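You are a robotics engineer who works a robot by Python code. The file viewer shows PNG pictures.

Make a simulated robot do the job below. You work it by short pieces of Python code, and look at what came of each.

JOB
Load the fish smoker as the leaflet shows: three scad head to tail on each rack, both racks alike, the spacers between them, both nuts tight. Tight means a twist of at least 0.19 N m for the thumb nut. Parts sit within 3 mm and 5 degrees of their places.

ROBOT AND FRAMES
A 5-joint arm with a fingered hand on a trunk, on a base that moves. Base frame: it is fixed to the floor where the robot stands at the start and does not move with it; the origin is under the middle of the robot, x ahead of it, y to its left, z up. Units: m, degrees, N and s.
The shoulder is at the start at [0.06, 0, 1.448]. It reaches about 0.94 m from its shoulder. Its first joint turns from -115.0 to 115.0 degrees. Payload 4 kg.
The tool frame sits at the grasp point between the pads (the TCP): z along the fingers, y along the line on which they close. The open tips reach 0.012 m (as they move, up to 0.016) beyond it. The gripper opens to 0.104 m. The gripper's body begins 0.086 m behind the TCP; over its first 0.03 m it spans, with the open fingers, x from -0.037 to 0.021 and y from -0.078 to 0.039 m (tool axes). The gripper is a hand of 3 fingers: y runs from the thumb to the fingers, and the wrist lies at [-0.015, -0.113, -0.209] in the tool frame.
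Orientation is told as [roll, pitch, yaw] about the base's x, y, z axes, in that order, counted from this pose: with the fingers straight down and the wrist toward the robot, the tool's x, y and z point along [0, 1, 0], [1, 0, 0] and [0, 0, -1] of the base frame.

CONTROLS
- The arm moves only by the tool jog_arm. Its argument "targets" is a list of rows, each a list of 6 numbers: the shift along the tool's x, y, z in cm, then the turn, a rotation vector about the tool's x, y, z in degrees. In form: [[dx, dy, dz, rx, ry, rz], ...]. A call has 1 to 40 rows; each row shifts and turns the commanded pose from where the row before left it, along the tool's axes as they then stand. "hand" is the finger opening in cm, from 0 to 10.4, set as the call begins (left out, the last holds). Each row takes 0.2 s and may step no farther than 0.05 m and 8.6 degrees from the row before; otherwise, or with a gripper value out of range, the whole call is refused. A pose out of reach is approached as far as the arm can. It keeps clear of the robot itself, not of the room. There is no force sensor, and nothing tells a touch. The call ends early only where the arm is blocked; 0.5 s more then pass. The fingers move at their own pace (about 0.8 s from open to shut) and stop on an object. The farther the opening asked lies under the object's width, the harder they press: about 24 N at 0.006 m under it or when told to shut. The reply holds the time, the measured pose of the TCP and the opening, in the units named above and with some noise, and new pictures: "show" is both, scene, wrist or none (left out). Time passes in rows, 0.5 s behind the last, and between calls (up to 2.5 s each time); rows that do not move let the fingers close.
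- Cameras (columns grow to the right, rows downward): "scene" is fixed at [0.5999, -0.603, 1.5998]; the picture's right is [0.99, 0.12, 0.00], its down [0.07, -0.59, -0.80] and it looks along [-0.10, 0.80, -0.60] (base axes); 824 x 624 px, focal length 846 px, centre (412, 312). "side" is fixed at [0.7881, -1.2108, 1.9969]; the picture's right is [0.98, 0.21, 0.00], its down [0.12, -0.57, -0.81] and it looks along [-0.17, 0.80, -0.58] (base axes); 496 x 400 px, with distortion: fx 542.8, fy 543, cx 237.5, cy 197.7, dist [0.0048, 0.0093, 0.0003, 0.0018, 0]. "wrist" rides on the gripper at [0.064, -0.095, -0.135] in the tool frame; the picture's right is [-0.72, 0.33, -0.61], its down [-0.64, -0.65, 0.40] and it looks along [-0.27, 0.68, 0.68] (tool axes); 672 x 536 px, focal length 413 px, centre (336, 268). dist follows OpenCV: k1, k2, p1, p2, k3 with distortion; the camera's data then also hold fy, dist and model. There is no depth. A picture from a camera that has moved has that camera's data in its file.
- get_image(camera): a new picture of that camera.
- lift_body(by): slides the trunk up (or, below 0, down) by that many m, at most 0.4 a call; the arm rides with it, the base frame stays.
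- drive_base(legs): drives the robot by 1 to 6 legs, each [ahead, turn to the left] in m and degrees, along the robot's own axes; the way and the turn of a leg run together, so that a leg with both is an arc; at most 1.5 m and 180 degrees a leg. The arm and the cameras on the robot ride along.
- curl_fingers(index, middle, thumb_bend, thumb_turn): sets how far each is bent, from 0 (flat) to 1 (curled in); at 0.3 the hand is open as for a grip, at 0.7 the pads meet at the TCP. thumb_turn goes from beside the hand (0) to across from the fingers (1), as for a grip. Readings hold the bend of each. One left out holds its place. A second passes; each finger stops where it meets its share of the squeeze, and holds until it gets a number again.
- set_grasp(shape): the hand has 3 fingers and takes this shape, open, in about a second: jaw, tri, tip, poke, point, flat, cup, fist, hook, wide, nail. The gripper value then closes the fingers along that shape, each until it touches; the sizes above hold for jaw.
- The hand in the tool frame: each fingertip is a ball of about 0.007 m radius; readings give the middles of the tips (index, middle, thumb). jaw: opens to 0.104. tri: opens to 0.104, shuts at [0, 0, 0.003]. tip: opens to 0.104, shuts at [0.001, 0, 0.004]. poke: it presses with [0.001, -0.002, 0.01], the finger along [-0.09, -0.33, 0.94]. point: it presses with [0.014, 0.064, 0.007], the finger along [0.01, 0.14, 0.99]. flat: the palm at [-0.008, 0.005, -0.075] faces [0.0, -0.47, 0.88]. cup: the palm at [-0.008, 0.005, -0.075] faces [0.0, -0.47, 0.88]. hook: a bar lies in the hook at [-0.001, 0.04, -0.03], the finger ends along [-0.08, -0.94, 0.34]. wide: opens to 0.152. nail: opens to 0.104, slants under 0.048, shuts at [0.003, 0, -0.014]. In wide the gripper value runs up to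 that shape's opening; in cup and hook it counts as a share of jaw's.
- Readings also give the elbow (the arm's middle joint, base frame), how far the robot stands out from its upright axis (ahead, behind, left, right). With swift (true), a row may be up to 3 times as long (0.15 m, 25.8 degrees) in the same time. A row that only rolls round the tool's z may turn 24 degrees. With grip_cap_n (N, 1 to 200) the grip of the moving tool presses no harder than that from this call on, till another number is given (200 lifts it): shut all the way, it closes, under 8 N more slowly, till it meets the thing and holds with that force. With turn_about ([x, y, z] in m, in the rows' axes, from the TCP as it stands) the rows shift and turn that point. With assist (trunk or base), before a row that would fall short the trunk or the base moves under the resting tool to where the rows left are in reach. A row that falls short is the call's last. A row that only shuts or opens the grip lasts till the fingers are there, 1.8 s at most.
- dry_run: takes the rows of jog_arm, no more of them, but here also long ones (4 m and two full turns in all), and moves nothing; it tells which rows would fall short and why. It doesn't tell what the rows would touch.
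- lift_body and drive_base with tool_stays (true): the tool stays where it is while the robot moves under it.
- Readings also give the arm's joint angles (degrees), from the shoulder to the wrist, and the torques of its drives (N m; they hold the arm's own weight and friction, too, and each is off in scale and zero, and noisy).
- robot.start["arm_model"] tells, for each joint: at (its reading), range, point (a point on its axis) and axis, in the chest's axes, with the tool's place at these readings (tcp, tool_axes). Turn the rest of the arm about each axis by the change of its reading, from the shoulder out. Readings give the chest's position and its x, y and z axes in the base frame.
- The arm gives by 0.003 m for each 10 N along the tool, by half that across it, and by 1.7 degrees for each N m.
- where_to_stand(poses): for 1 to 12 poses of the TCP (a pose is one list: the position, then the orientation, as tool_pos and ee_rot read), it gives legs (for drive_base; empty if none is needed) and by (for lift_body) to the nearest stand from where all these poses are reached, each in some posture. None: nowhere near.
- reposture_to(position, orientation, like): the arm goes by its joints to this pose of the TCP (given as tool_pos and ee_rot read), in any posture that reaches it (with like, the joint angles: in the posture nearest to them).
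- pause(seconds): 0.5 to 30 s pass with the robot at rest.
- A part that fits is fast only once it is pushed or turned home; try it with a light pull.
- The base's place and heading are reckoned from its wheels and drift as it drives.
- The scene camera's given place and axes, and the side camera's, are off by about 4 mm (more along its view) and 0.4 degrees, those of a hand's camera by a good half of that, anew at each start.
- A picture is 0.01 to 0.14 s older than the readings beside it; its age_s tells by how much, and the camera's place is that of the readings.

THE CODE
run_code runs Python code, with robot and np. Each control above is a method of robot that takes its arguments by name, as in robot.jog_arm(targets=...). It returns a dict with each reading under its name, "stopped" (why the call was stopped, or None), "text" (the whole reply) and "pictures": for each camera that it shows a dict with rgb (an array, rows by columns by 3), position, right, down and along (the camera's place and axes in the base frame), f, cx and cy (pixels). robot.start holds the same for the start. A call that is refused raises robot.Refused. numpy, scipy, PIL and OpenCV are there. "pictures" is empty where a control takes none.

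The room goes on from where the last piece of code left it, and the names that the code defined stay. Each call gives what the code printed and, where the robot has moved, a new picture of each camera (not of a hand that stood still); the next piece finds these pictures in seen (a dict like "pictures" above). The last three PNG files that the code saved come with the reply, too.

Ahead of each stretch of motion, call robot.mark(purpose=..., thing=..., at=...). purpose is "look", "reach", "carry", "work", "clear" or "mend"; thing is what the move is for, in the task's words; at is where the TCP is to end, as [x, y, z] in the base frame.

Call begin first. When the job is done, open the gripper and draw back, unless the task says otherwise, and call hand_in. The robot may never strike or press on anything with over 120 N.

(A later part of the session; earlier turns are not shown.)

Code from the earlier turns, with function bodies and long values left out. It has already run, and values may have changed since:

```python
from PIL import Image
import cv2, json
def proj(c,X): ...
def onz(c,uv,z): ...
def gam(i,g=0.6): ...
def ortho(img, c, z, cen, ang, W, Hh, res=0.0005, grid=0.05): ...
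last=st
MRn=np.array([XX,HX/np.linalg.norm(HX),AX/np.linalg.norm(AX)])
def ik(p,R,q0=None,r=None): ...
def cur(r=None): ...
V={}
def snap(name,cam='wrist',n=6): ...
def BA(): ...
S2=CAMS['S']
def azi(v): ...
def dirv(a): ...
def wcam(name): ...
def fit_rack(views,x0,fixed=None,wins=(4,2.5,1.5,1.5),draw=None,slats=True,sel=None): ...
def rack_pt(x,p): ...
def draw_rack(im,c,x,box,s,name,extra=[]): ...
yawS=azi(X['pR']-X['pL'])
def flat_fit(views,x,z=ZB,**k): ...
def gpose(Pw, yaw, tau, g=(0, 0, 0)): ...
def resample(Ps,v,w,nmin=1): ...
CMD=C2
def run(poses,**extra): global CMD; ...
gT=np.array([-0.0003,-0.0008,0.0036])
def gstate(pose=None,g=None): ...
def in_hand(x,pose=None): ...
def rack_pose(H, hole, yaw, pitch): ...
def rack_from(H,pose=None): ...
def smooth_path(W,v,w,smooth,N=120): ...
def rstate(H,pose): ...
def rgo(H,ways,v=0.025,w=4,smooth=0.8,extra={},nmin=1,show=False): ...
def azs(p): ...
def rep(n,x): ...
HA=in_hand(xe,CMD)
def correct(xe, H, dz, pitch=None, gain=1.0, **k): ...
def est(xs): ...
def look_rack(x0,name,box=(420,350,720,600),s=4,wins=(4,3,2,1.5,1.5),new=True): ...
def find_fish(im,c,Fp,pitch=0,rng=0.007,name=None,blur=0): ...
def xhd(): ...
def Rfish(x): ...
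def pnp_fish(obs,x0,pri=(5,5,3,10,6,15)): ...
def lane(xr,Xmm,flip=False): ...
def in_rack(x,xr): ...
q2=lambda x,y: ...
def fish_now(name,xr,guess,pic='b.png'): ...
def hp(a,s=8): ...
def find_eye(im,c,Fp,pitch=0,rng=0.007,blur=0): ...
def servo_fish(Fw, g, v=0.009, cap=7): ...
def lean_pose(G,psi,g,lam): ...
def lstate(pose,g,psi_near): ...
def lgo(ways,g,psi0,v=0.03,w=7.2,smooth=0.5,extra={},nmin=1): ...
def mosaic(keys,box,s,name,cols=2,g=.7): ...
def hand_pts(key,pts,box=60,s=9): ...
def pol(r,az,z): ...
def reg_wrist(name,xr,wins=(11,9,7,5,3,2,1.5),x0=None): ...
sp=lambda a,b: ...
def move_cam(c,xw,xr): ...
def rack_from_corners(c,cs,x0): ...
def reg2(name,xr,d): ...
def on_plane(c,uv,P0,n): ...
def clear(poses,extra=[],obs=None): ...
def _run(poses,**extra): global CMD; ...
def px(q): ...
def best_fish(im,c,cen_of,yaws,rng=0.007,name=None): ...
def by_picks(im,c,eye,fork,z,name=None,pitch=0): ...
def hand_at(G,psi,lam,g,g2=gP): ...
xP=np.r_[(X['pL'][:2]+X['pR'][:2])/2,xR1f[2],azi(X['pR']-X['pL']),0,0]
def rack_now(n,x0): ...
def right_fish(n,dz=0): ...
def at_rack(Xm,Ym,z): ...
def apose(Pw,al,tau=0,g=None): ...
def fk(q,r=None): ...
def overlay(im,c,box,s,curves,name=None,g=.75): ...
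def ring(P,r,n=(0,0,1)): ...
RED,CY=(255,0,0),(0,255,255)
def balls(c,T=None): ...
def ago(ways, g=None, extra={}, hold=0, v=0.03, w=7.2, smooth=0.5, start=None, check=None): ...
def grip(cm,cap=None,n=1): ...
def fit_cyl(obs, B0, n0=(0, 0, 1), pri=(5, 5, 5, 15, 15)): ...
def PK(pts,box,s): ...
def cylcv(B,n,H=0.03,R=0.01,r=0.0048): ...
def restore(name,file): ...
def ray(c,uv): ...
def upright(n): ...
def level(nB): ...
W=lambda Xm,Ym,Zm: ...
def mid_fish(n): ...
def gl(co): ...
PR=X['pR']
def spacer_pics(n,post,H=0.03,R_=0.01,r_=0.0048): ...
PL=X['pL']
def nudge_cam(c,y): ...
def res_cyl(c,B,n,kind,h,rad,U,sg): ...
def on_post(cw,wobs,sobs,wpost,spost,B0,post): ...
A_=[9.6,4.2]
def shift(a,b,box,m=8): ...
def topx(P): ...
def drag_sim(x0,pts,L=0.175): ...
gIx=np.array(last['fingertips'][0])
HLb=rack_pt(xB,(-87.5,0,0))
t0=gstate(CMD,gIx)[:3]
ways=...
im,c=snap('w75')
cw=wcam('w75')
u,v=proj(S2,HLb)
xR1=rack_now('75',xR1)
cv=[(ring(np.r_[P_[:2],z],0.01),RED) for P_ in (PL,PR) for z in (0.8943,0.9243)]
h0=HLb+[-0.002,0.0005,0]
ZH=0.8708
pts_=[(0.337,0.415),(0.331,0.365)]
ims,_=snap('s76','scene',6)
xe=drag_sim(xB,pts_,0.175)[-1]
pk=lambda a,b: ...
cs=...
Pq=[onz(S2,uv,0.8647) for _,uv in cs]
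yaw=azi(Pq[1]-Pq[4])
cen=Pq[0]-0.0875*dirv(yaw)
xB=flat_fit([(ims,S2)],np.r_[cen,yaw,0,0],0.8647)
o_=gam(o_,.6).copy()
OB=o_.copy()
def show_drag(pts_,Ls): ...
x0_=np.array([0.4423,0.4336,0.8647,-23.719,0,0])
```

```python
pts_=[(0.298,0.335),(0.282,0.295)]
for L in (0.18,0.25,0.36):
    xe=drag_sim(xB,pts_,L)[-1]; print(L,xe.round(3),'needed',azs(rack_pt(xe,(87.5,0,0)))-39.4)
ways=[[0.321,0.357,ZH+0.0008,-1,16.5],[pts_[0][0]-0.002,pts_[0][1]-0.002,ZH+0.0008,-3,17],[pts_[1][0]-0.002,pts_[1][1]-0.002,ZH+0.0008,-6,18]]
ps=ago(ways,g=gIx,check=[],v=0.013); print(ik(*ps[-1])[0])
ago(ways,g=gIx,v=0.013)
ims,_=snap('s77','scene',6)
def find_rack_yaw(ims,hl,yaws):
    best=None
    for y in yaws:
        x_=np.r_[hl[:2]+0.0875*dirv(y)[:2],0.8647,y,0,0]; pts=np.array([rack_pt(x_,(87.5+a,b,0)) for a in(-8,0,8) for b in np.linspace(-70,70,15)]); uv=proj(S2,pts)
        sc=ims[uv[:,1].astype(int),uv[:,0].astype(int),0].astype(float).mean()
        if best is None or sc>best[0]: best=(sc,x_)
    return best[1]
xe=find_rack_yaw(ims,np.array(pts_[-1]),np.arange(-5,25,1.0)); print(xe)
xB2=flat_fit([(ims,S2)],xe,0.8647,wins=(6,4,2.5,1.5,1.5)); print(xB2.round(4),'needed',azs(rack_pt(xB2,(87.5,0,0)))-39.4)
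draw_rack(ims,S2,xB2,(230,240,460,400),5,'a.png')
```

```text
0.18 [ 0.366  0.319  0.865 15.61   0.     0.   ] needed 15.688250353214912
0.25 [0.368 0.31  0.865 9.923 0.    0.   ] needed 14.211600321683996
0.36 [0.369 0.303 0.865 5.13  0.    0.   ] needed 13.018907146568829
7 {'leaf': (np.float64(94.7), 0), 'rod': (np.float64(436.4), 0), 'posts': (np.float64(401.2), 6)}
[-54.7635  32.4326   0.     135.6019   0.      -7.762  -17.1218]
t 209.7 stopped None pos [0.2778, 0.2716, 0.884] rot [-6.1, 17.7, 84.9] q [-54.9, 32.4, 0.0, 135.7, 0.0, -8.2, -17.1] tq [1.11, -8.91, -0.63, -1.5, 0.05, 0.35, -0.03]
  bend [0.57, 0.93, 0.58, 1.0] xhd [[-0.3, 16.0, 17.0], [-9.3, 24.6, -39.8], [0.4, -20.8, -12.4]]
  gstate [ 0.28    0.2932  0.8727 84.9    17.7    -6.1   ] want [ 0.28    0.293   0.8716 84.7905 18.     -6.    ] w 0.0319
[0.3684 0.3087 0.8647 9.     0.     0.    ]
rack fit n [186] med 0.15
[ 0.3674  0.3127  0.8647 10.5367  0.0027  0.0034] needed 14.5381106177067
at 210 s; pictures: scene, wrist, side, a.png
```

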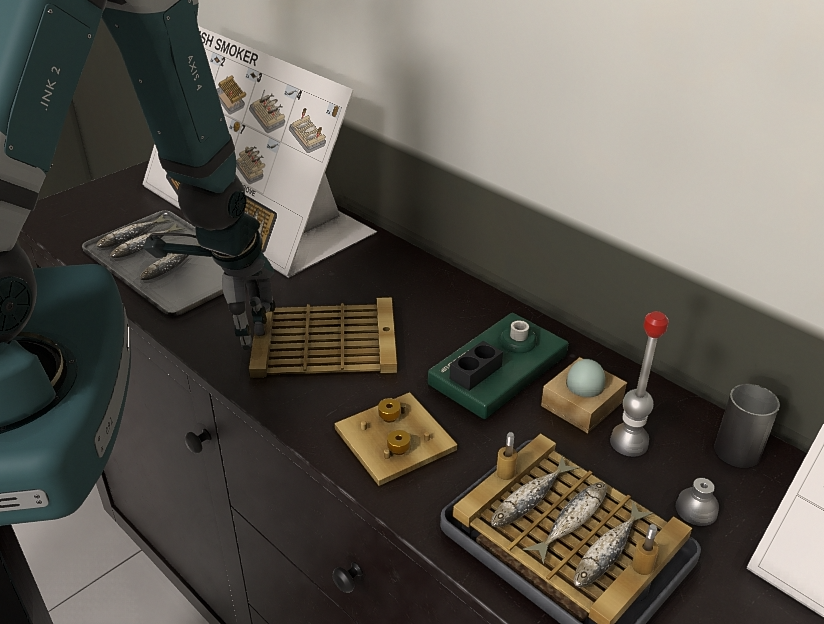

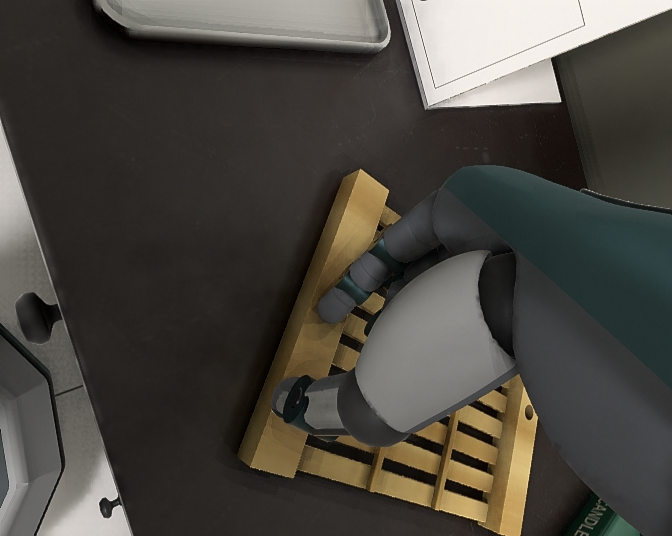

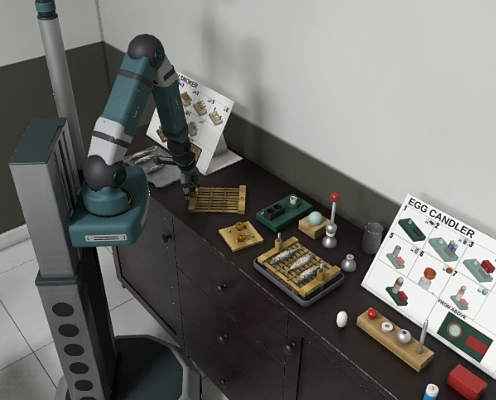

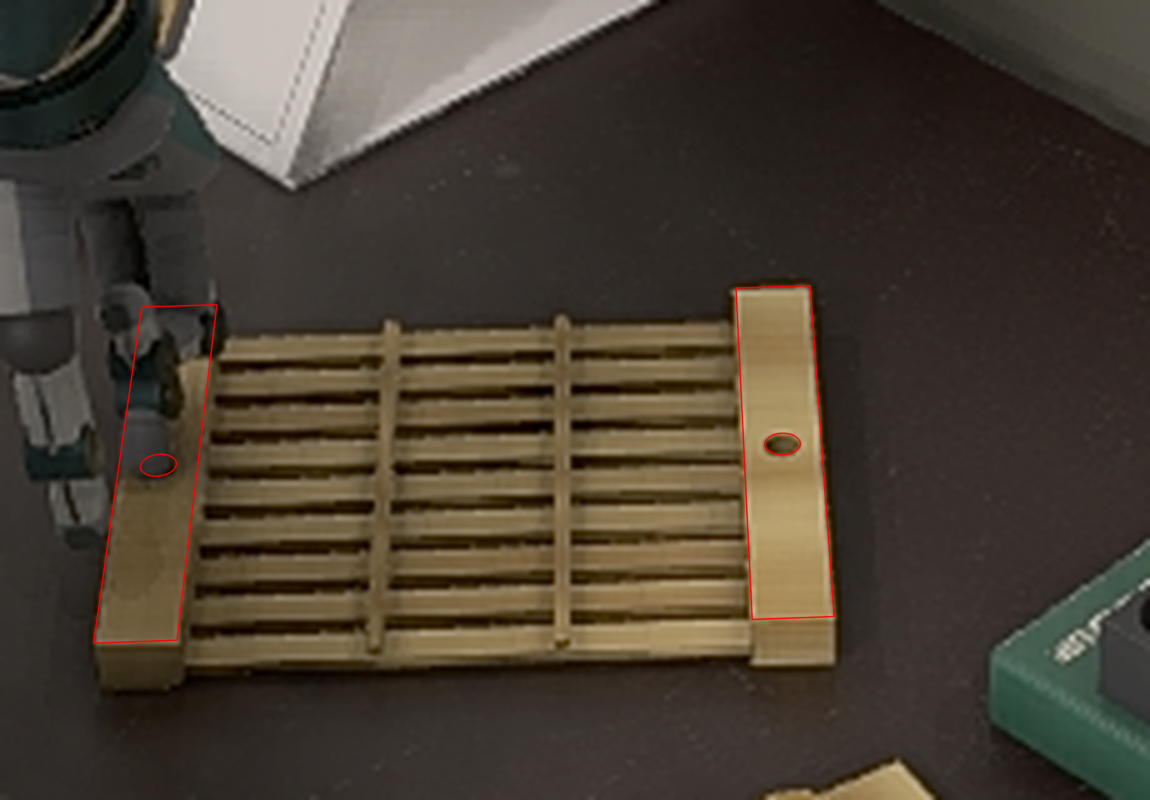

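```python
for k,v in V.items():
    if k[0]=='w' and k[1:].isdigit() and 14<=int(k[1:])<=25: print(k,v[3]['time_s'],gstate(v[2]).round(4),v[3]['width'])
print(HA)
```

```text
w14 55.3 [ 0.3943  0.2589  0.8928  5.8     6.6    38.5   ] 0.034
w15 56.5 [ 0.3915  0.254   0.8614  2.3     5.6    46.5   ] 0.0326
w16 60.3 [ 0.4183  0.2705  0.8623 15.4     8.     23.7   ] 0.0172
w18 63.4 [ 0.4192  0.2734  0.8762 22.5     7.9    17.8   ] 0.0154
w19 67.7 [  0.7671  -0.057    0.9784 -31.6      8.      20.9   ] 0.0144
w20 68.7 [  0.7631  -0.0555   0.968  -27.8      7.6     18.2   ] 0.0144
w21 69.2 [  0.7656  -0.0536   0.9666 -28.3      7.4     18.7   ] 0.0144
w22 70.2 [  0.7678  -0.0534   0.9655 -28.6      7.4     19.1   ] 0.0144
w23 71.7 [  0.767   -0.0528   0.9551 -28.9      7.4     19.3   ] 0.0144
w24 74.0 [  0.7668  -0.0542   0.8934 -28.8      6.5     19.6   ] 0.0137
w25 77.6 [  0.7558  -0.0552   0.9867 -28.8      6.6     19.6   ] 0.0357
(array([ 0.013 , -0.0832,  0.0138]), array([[-0.1289,  0.9217,  0.366 ],
       [ 0.9797,  0.1755, -0.0969],
       [-0.1535,  0.3461, -0.9256]]))
at 210 s; pictures: none, as the robot has not moved
```

```python
xB=xB2.copy(); i0=gstate(CMD,gIx)[:3]; dd=0.017*dirv(xB[3]-90-8)
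xe=drag_sim(xB,[rack_pt(xB,(-87.5,0,0))[:2]+dd[:2]],0.23)[-1]; HR=rack_pt(xe,(87.5,0,0)); print(xe.round(4),'needed',azs(HR)-39.4)
pa=ago([[*(i0+dd),-7,18.5]],g=gIx,check=[],v=0.008)
p1,R1=pa[-1]; print(ik(p1,R1)[0]); s1=gstate((p1,R1))
ALr=gpose(np.r_[PR[:2],0.936],yawS,8,gT)[2]; print('alpha at the smoker',ALr)
D=smooth_path([[*s1[:3],s1[5],s1[4]],[s1[0]+0.002,s1[1]+0.002,s1[2]+0.022,-5,18],[0.37,0.315,0.91,12,12],[HR[0]-0.004,HR[1],0.895,ALr,8],[HR[0],HR[1],0.882,ALr,8]],0.022,7.2,0.35,N=150)
pb=resample([apose(a[:3],a[3],a[4]) for a in D],0.022,7.2,1); print(len(pa+pb),max(ik(*q)[0][3] for q in pb[:6]))
run(pa+[pa[-1]])
robot.mark(purpose='reach',thing='second rack (right bar)',at=[float(HR[0]),float(HR[1]),0.864])
run(pb,hand=3.5); print(gstate().round(4))
im,c=snap('w78'); ims,_=snap('s78','scene',6)
xB=flat_fit([(ims,S2)],xe,0.8647,wins=(6,4,2.5,1.5,1.5)); HR=rack_pt(xB,(87.5,0,0)); print(xB.round(4),HR.round(4),'needed',azs(HR)-39.4)
cv=[(ring(HR,0.005),RED),([rack_pt(xB,(a,b,0)) for a,b in[(76.5,-76),(98.5,-76),(98.5,76),(76.5,76)]],RED)]
cw=wcam('w78'); overlay(im,cw,(200,230,400,460),4.5,cv+balls(cw),'a.png'); u,v=proj(S2,HR); overlay(ims,S2,(int(u-45),int(v-45),int(u+45),int(v+30)),11,cv+balls(S2),'b.png')
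```

```text
[ 0.3668  0.3019  0.8647 14.7047  0.      0.    ] needed 14.417141497449322
3 {'leaf': (np.float64(145.0), 0), 'rod': (np.float64(460.0), 2), 'posts': (np.float64(392.5), 2)}
[-53.9677  31.5123   0.     138.2235   0.      -9.2327 -20.2515]
alpha at the smoker 26.737665825397244
17 138.38410436860457
t 210.9 stopped None pos [0.2788, 0.2563, 0.8839] rot [-7.0, 18.5, 86.7] q [-54.1, 31.5, 0.0, 138.0, 0.0, -8.9, -20.1] tq [-0.09, -9.66, -0.52, -3.13, 0.1, -0.1, 0.02]
  bend [0.57, 0.93, 0.58, 1.0] xhd [[-0.3, 16.0, 17.0], [-9.3, 24.6, -39.8], [0.4, -20.8, -12.4]]
t 214.2 stopped None pos [0.4507, 0.323, 0.8836] rot [26.7, 8.2, 13.6] q [-33.9, 41.5, 0.0, 127.0, 0.0, -26.2, 46.8] tq [0.47, -11.97, -0.39, -3.91, 0.1, -0.6, -0.01]
  bend [0.56, 0.93, 0.58, 1.0] xhd [[0.2, 17.6, 18.2], [-9.3, 24.6, -39.8], [-0.4, -22.0, -13.0]]
[ 0.4491  0.324   0.8804 13.6     8.2    26.7   ]
rack fit n [185] med 0.12
[ 0.3666  0.3011  0.8647 14.8689  0.0012  0.0024] [0.4511 0.3235 0.8647] needed 14.4104881934107
at 214 s; pictures: scene, wrist, side, a.png, b.png
```

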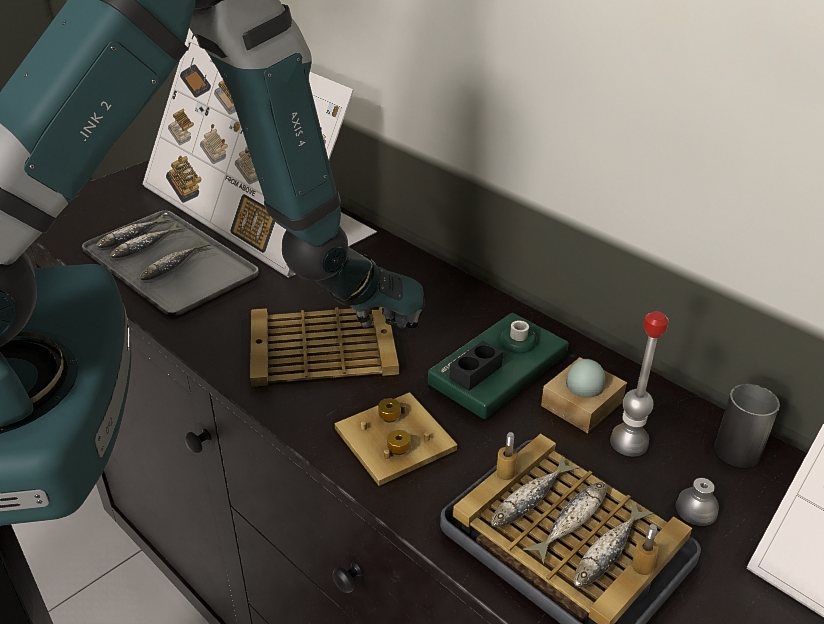

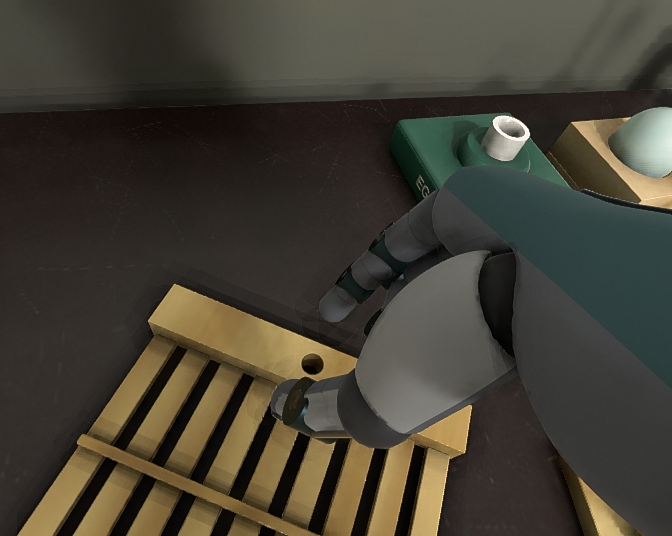

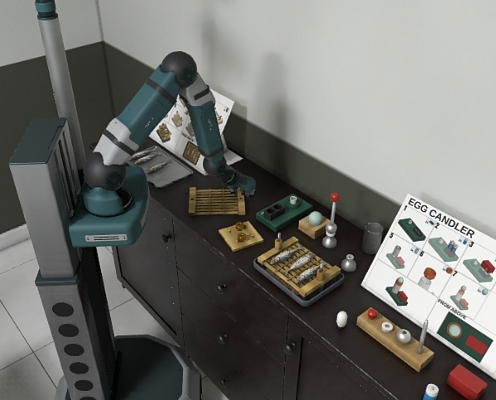

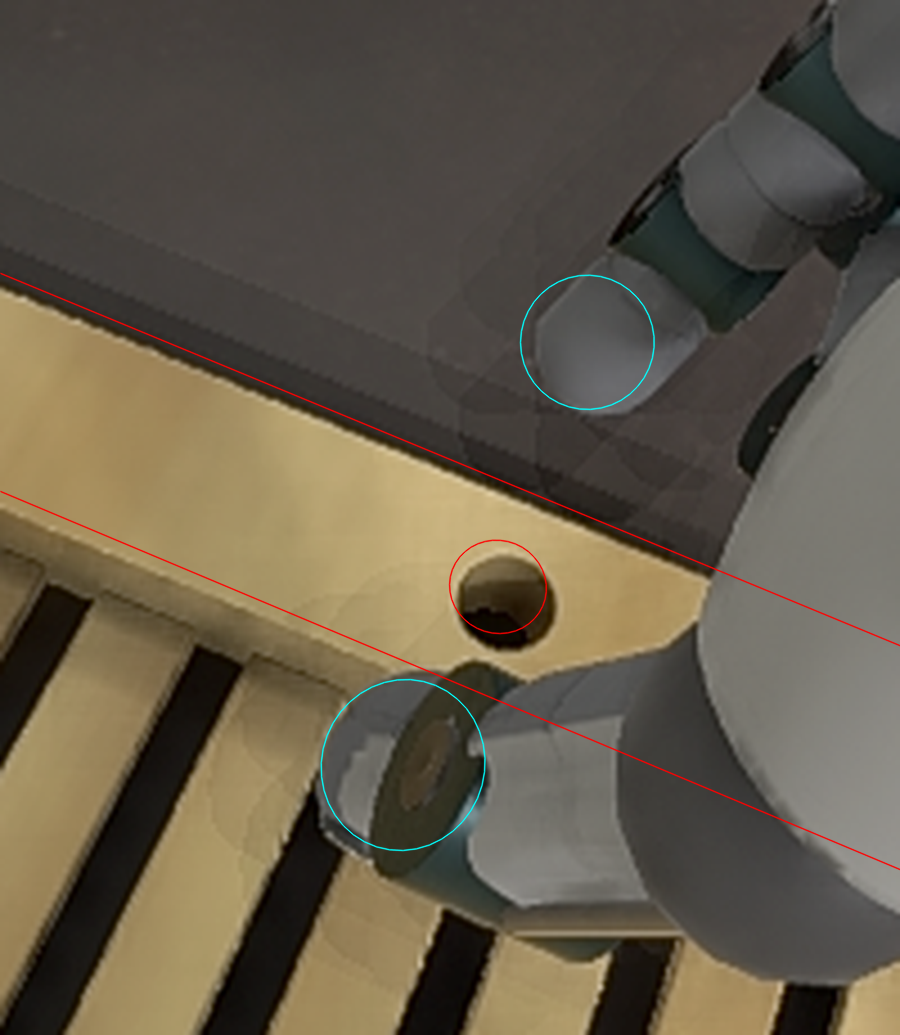

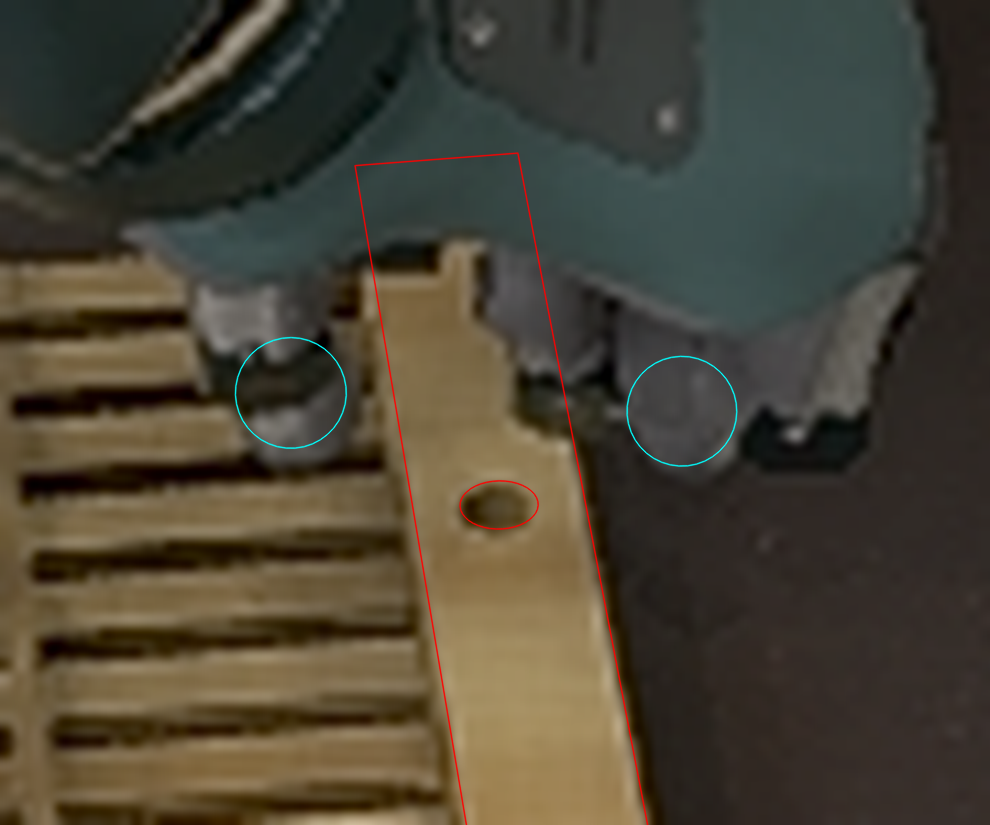

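```python
ALp=gpose(np.r_[HR[:2],0.862],xB[3]+0.5,8,gT)[2]; print(ALp)
ago([[HR[0]+0.0003,HR[1],0.872,ALp,8],[HR[0]+0.0003,HR[1],0.8617,ALp,8]],v=0.008,smooth=0.2)
r=grip(0,200)
ims,_=snap('s79','scene',6); snap('w79')
x79=flat_fit([(ims,S2)],xB,0.8647); print(x79.round(4)); HB=in_hand(x79)
robot.mark(purpose='carry',thing='second rack onto the posts',at=[float(PR[0]),float(PR[1]),0.94])
t0=gstate(CMD)[:3]; ago([[t0[0],t0[1],t0[2]+0.022,ALp,8]],v=0.008)
ims,_=snap('s80','scene',6); snap('w80')
x80=fit_rack([(ims,S2)],rack_from(HB,cur()),wins=(6,4,3,2,1.5)); print('pred',rack_from(HB,cur()).round(4),'fit',x80.round(4))
draw_rack(ims,S2,x80,(230,240,460,400),5,'a.png')
```

```text
24.859594419383438
t 215.1 stopped None pos [0.4515, 0.3237, 0.865] rot [25.0, 8.1, 15.3] q [-34.0, 44.6, 0.0, 125.0, 0.0, -26.4, 44.4] tq [0.47, -11.62, -0.72, -2.95, 0.07, -0.48, -0.03]
  bend [0.56, 0.93, 0.58, 1.0] xhd [[0.3, 17.2, 17.0], [-9.3, 24.6, -39.8], [-0.4, -22.0, -13.0]]
  gstate [ 0.4499  0.3246  0.8618 15.3     8.1    25.    ] want [ 0.4514  0.3235  0.8617 15.3424  8.     24.8596] w 0.0331
t 216.6 stopped None pos [0.4512, 0.3236, 0.8647] rot [25.0, 8.1, 15.3] q [-34.0, 44.6, 0.0, 125.0, 0.0, -26.4, 44.4] tq [0.69, -12.04, -0.75, -3.51, 0.07, -0.64, -0.1]
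  bend [0.63, 0.96, 0.63, 1.0] xhd [[0.2, 9.2, 12.3], [-8.9, 28.6, -42.6], [1.3, -15.1, -8.2]]
  width 0.0163 [[0.2, 14.7, 4.3], [-8.9, -2.8, -51.2], [1.3, -17.0, 2.6]]
rack fit n [178] med 0.12
[ 0.3668  0.3011  0.8647 14.9447  0.0016  0.0023]
t 217.7 stopped None pos [0.4531, 0.3227, 0.8862] rot [25.0, 8.0, 15.3] q [-33.9, 41.0, 0.0, 126.3, 0.0, -24.1, 44.3] tq [0.38, -11.9, -0.66, -4.27, 0.05, -0.71, 0.03]
  bend [0.64, 1.0, 0.63, 1.0] xhd [[0.4, 9.1, 11.6], [-8.7, 33.6, -48.8], [-1.2, -15.8, -7.6]]
  gstate [ 0.4516  0.3236  0.883  15.3     8.     25.    ] want [ 0.4514  0.3235  0.8837 15.3253  8.     24.8596] w 0.016
rack fit n [182] med 0.13
pred [ 0.3687  0.3002  0.886  14.9447 -0.0984  0.0029] fit [ 0.3685  0.2981  0.8824 17.0474 -1.3912  0.5588]
at 218 s; pictures: scene, wrist, side, a.png
```

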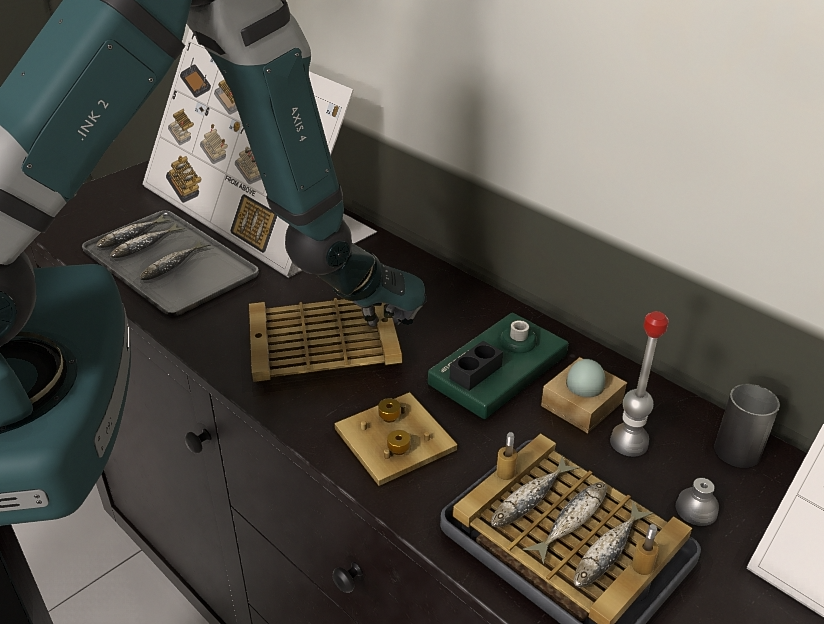

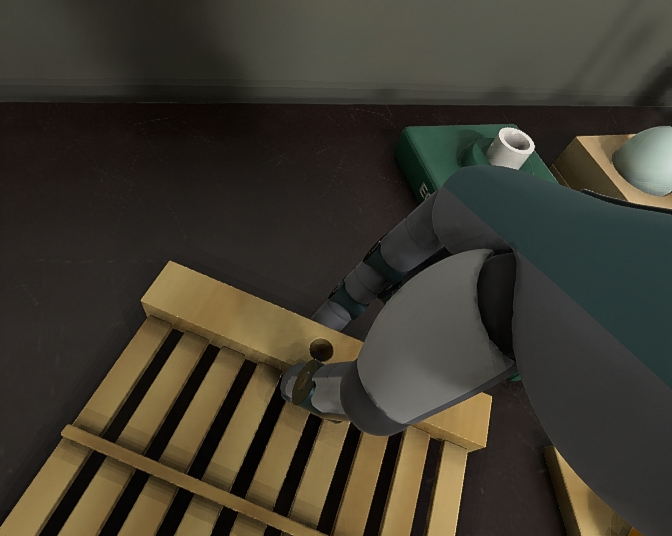

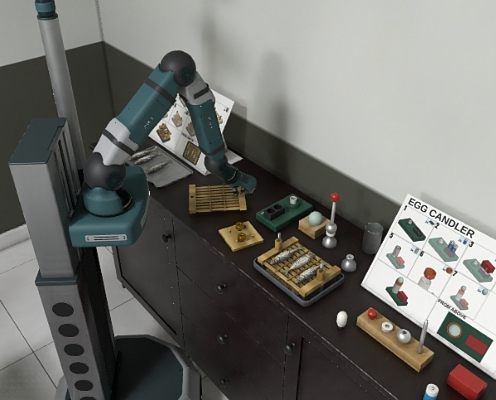

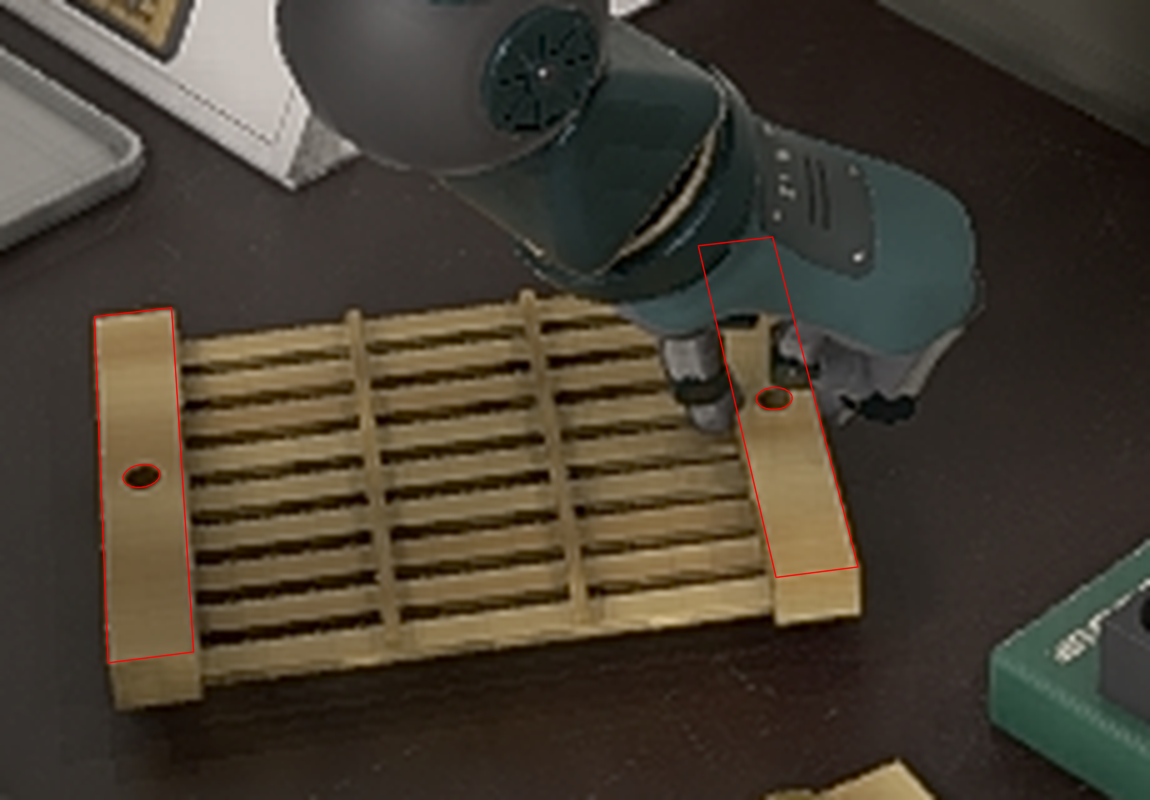

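```python
HB=in_hand(x80)
rp=np.array([HB[0]+HB[1]@(np.array(q)*1e-3) for q in [(a,b,z) for a in(-98.5,-50,0,50,98.5) for b in(-76,-38,0,38,76) for z in(-16,)]+[(-87.5,0,-16),(87.5,0,-16)]])@MRn.T
ways=[pol(0.495,52,0.935)+[15,0],pol(0.49,38,0.98)+[1,0],pol(0.50,20,0.993)+[-17.5,0],pol(0.55,6,0.993)+[-33,0],[PR[0]-0.006,PR[1],0.992,yawS,0],[PR[0],PR[1],0.979,yawS,0]]
D=smooth_path([rstate(HB,CMD)]+ways,0.025,4,0.5); Q=[rack_pose(HB,a[:3],a[3],a[4]) for a in D]; ps=resample([q[:2] for q in Q],0.025,4,1)
print(len(ps),np.round([q[2] for q in Q[::10]],1),round(Q[-1][2],1),clear([q[:2] for q in Q],[rp]),clear([q[:2] for q in Q[:-12]],[rp]))
```

```text
23 [ 0.4 -0.  -0.1 -0.1 -0.1 -0.1  0.   0.2  0.5  1.   1.7  2.2] 2.6 {'leaf': (np.float64(105.0), 0), 'rod': (np.float64(67.6), 83), 'posts': (np.float64(9.5), 119)} {'leaf': (np.float64(105.0), 0), 'rod': (np.float64(67.6), 83), 'posts': (np.float64(23.1), 73)}
at 218 s; pictures: none, as the robot has not moved
```

```python
rgo(HB,ways,smooth=0.5)
xs=look_rack(rack_from(HB,cur()),'81',box=(420,360,720,600),wins=(8,6,4,3,2,1.5)); print('pred',rack_from(HB,cur()).round(4))
```

```text
t 222.8 stopped None pos [0.7681, -0.0578, 0.9808] rot [27.1, 9.3, -38.8] q [17.4, 37.0, 0.0, 106.4, 0.0, -0.4, 48.4] tq [0.61, -13.36, -0.57, -7.26, 0.07, -0.8, -0.03]
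  bend [0.64, 1.0, 0.63, 1.0] xhd [[0.4, 9.1, 11.6], [-8.7, 33.6, -48.8], [-0.2, -15.5, -7.0]]
  rack [  0.7683  -0.0563   0.9792 -37.3969  -0.1488] want [  0.768   -0.0553   0.979  -37.5109   0.    ] w 0.015
rack fit n [117] med 0.08
scene [  0.6988  -0.0055   0.9801 -37.8977   0.8209   2.6888] R [ 0.1 -3.2  9.4] L [ 0.4 -1.9 11.9]
pred [  0.6988  -0.0032   0.9789 -37.3969  -0.1488   2.6701]
at 223 s; pictures: scene, wrist, side, a.png
```

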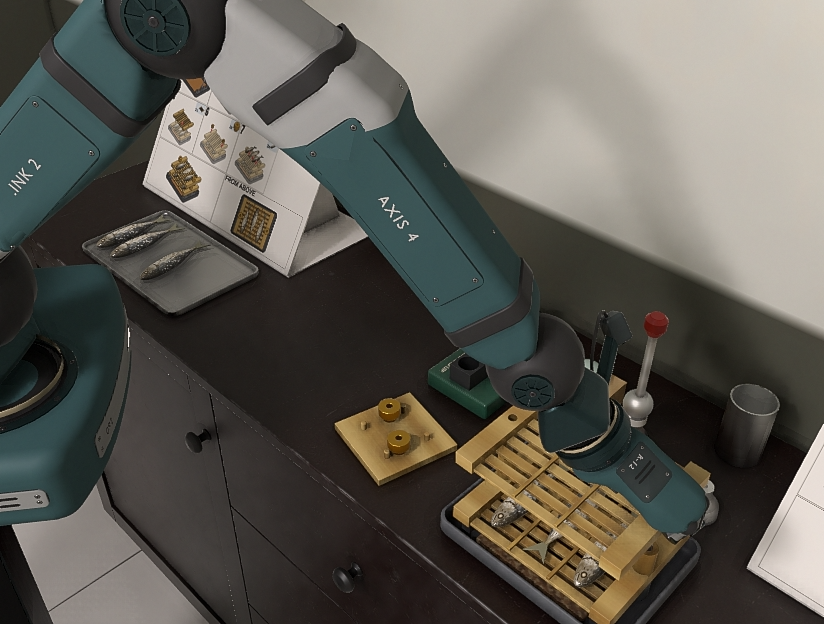

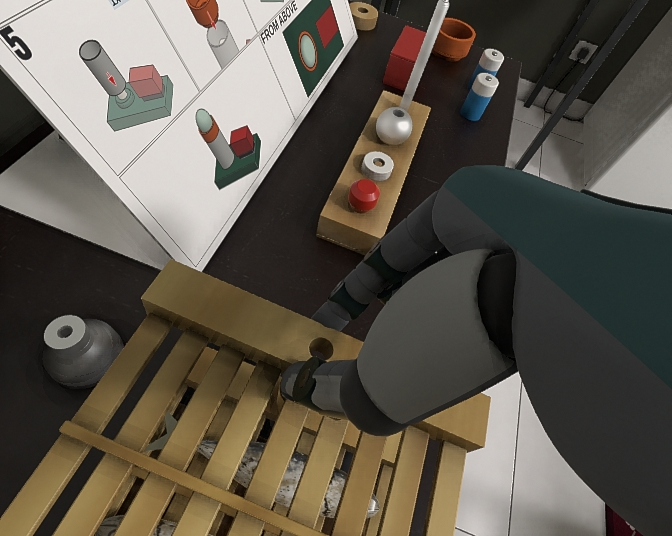

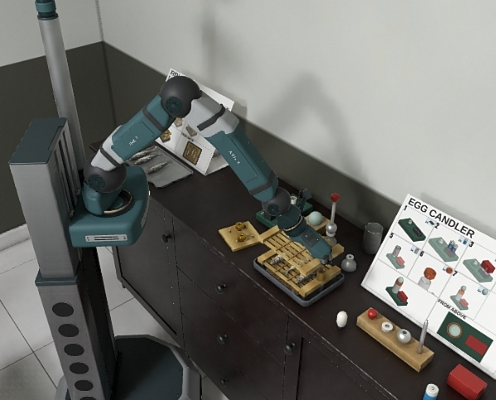

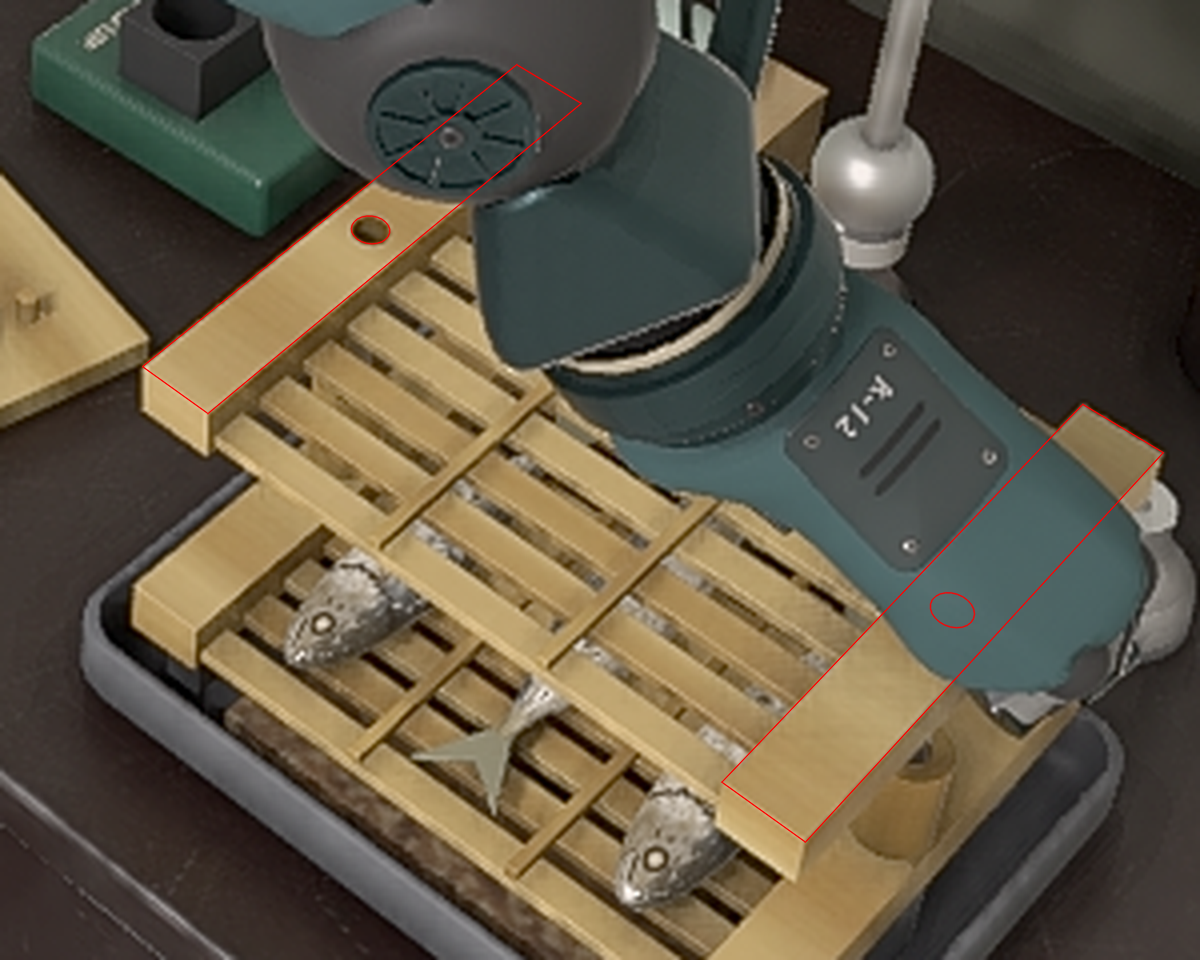

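```python
for k in ('s75','s63'):
    xf=fit_rack([(V[k][0],S2)],xR1,wins=(2.5,1.5,1.5)); print(((xf-xR1)*[1e3,1e3,1e3,1,1,1]).round(2))
for k in ('22','23','24'):
    try:
        x0=rack_from(HA,V['w'+k][2]); xw=fit_rack([(V['w'+k][0],wcam('w'+k))],x0,wins=(5,3,2,1.5)); rep('A wrist '+k,xw); xq=fit_rack([(V['s'+k][0],S2)],x0,wins=(4,3,2,1.5)); rep('A scene '+k,xq)
    except Exception as e: print(k,e)
xw=fit_rack([(V['w81'][0],wcam('w81'))],xs,wins=(7,5,3,2,1.5)); rep('B wrist',xw); rep('B scene',xs); rep('B est',est(xs))
draw_rack(V['w81'][0],wcam('w81'),xw,(0,230,560,536),2.4,'a.png')
```

```text
rack fit n [182] med 0.09
[-0.12 -0.5   0.62 -0.03 -0.03  0.12]
rack fit n [188] med 0.09
[-0.11 -0.45  0.57 -0.02 -0.03  0.15]
rack fit n [27] med 0.09
A wrist 22 [  0.7006   0.0013   0.9693 -36.9693   1.3304  -2.0362] R [ 1.8  3.8 -2.2] L [0.4 2.8 1.9]
rack fit n [143] med 0.07
A scene 22 [  0.7001  -0.001    0.9701 -37.6581   0.943   -2.5988] R [ 0.8  0.4 -0.8] L [0.6 1.1 2.1]
rack fit n [32] med 0.06
A wrist 23 [  0.7018   0.0031   0.9611 -37.2087   1.4     -2.4409] R [  2.7   5.3 -10.5] L [ 1.8  4.9 -6.3]
rack fit n [139] med 0.07
A scene 23 [  0.6997  -0.0016   0.9608 -37.7294   0.8297  -2.6091] R [ 0.3 -0.3 -9.9] L [ 0.2  0.6 -7.4]
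rack fit n [33] med 0.06
A wrist 24 [  0.6954  -0.0012   0.9018 -36.7395   1.6973   0.7032] R [ -2.7   2.2 -70.3] L [ -4.6   0.7 -65.1]
rack fit n [124] med 0.09
A scene 24 [  0.6994  -0.0023   0.8975 -37.1373   2.1594   0.0814] R [  0.7   0.6 -75.2] L [ -0.4   0.  -68.6]
rack fit n [22] med 0.11
B wrist [  0.6998  -0.0057   0.9776 -36.7769   0.7197   4.7209] R [ 2.5 -1.6  7.1] L [ 0.7 -3.   9.3]
B scene [  0.6988  -0.0055   0.9801 -37.8977   0.8209   2.6888] R [ 0.1 -3.2  9.4] L [ 0.4 -1.9 11.9]
B est [  0.6984  -0.0052   0.9796 -37.7977   0.9209   2.6888] R [-0.2 -2.8  8.7] L [-0.1 -1.7 11.5]
at 223 s; pictures: a.png
```

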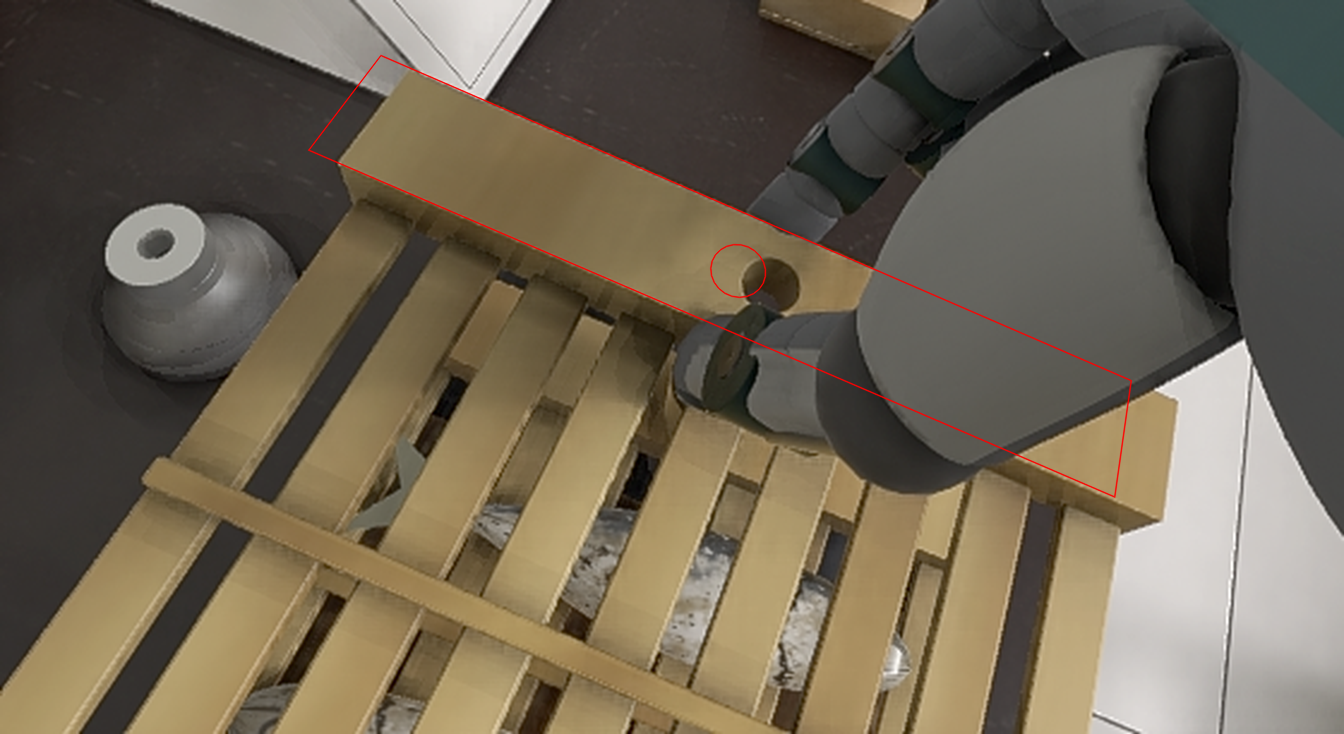

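```python
xe=xs.copy(); xe[:3]+=[0,0.0004,-0.0005]; xe[3]+=0.05
HB=in_hand(xe)
correct(xe,HB,-0.0055,pitch=0.6,v=0.004)
xs=look_rack(rack_from(HB,cur()),'82',box=(420,360,720,600),wins=(4,3,2,1.5))
```

```text
t 223.7 stopped None pos [0.765, -0.0548, 0.9746] rot [27.0, 9.1, -38.4] q [17.2, 37.7, 0.0, 106.5, 0.0, -1.4, 48.1] tq [0.14, -13.4, -0.65, -6.87, 0.07, -0.82, 0.05]
  bend [0.64, 1.0, 0.63, 1.0] xhd [[0.4, 9.1, 11.6], [-8.7, 33.6, -48.8], [1.0, -14.6, -7.0]]
  rack [  0.7648  -0.0558   0.9721 -37.433    0.6226] want [  0.7673  -0.0551   0.9727 -37.6258   0.7483] w 0.015
rack fit n [115] med 0.07
scene [  0.7002  -0.0003   0.9757 -40.0669   1.8063   2.5173] R [-0.7 -0.4  3.5] L [3.8 6.  9. ]
at 224 s; pictures: scene, wrist, side, a.png
```

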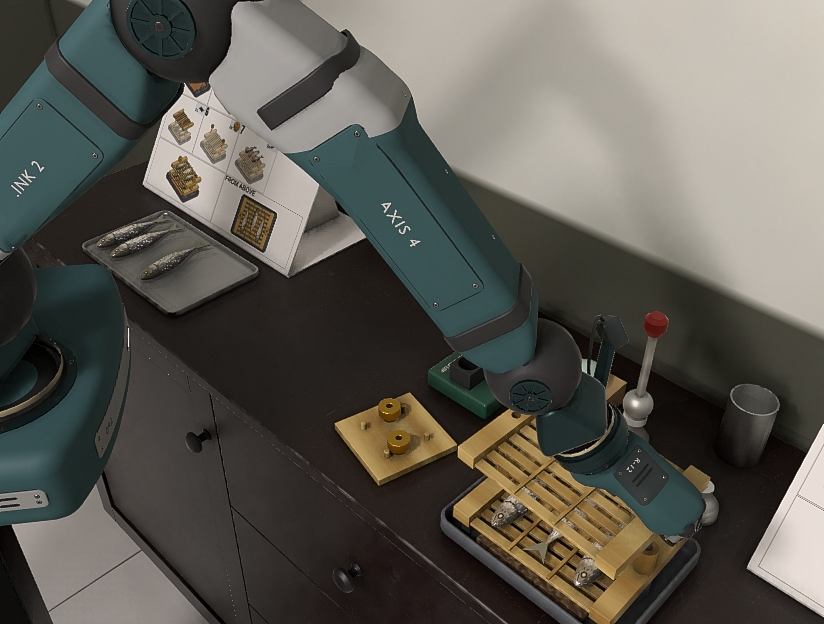

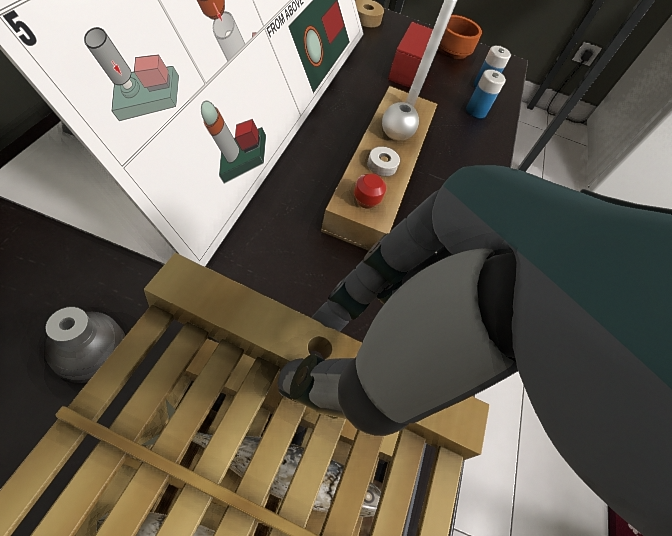

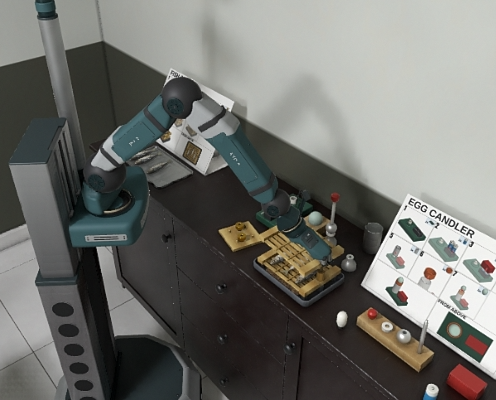

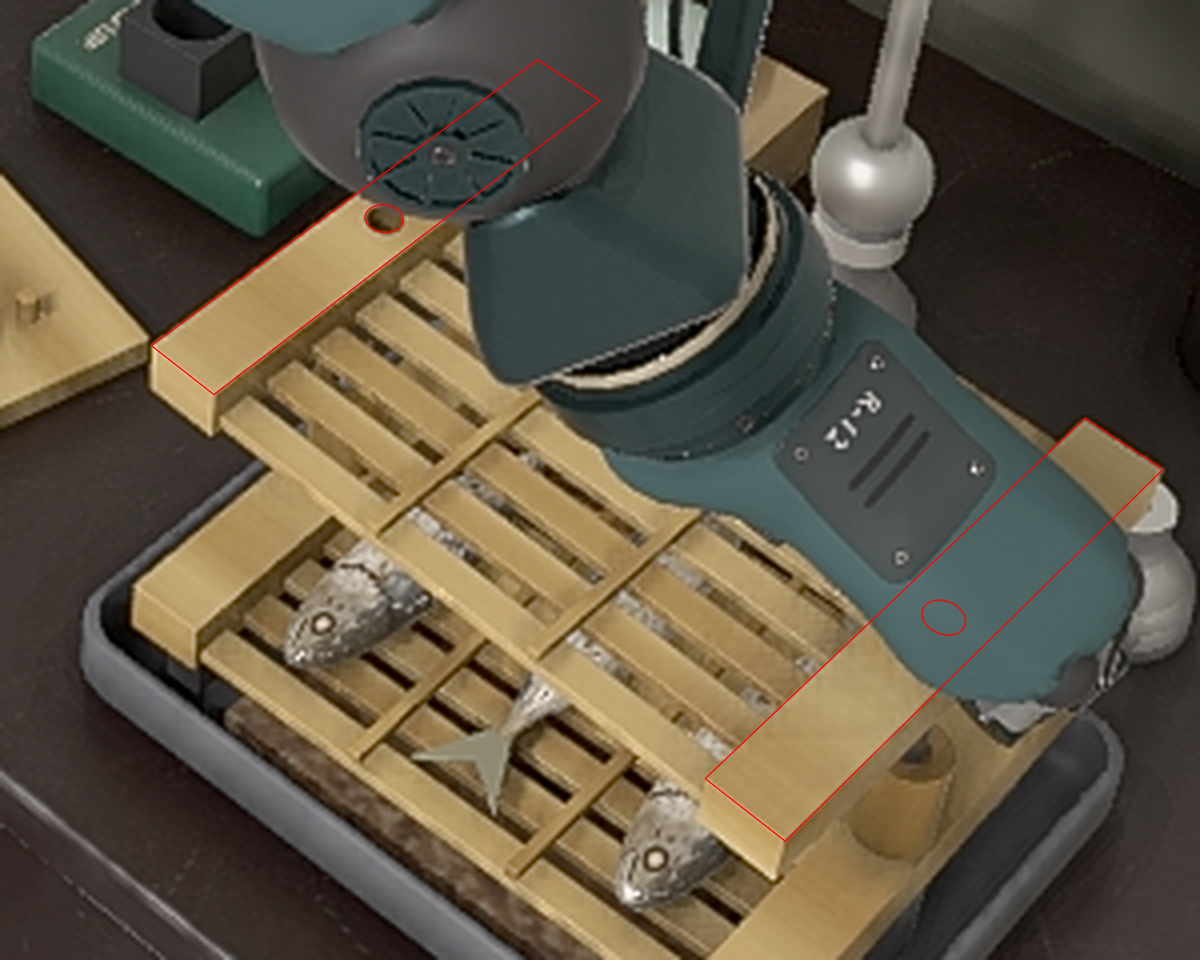

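```python
def est(xs):
    xe=xs.copy(); xe[:3]+=[-0.0001,0.0003,-0.0005]; xe[3]+=0.05; return xe
xe=est(xs); HB=in_hand(xe)
correct(xe,HB,0.0,pitch=0.8,v=0.004,w=1.2)
xs=look_rack(rack_from(HB,cur()),'83',box=(420,360,720,600),wins=(4,3,2,1.5))
```

```text
t 224.7 stopped None pos [0.7667, -0.055, 0.9748] rot [25.7, 8.3, -36.5] q [17.1, 37.8, 0.0, 106.0, 0.0, -0.8, 45.5] tq [-0.15, -13.73, -0.59, -6.83, 0.0, -0.67, 0.05]
  bend [0.64, 1.0, 0.63, 1.0] xhd [[0.4, 9.1, 11.6], [-8.7, 33.6, -48.8], [1.0, -14.6, -7.0]]
  rack [  0.7689  -0.0564   0.9727 -37.9509   0.9722] want [  0.7704  -0.0554   0.973  -37.7007   0.9326] w 0.015
rack fit n [118] med 0.08
scene [  0.699   -0.002    0.9742 -38.0826   0.9872   1.2766] R [-0.1 -0.2  3.2] L [0.6 1.6 6.2]
at 225 s; pictures: scene, wrist, side, a.png
```

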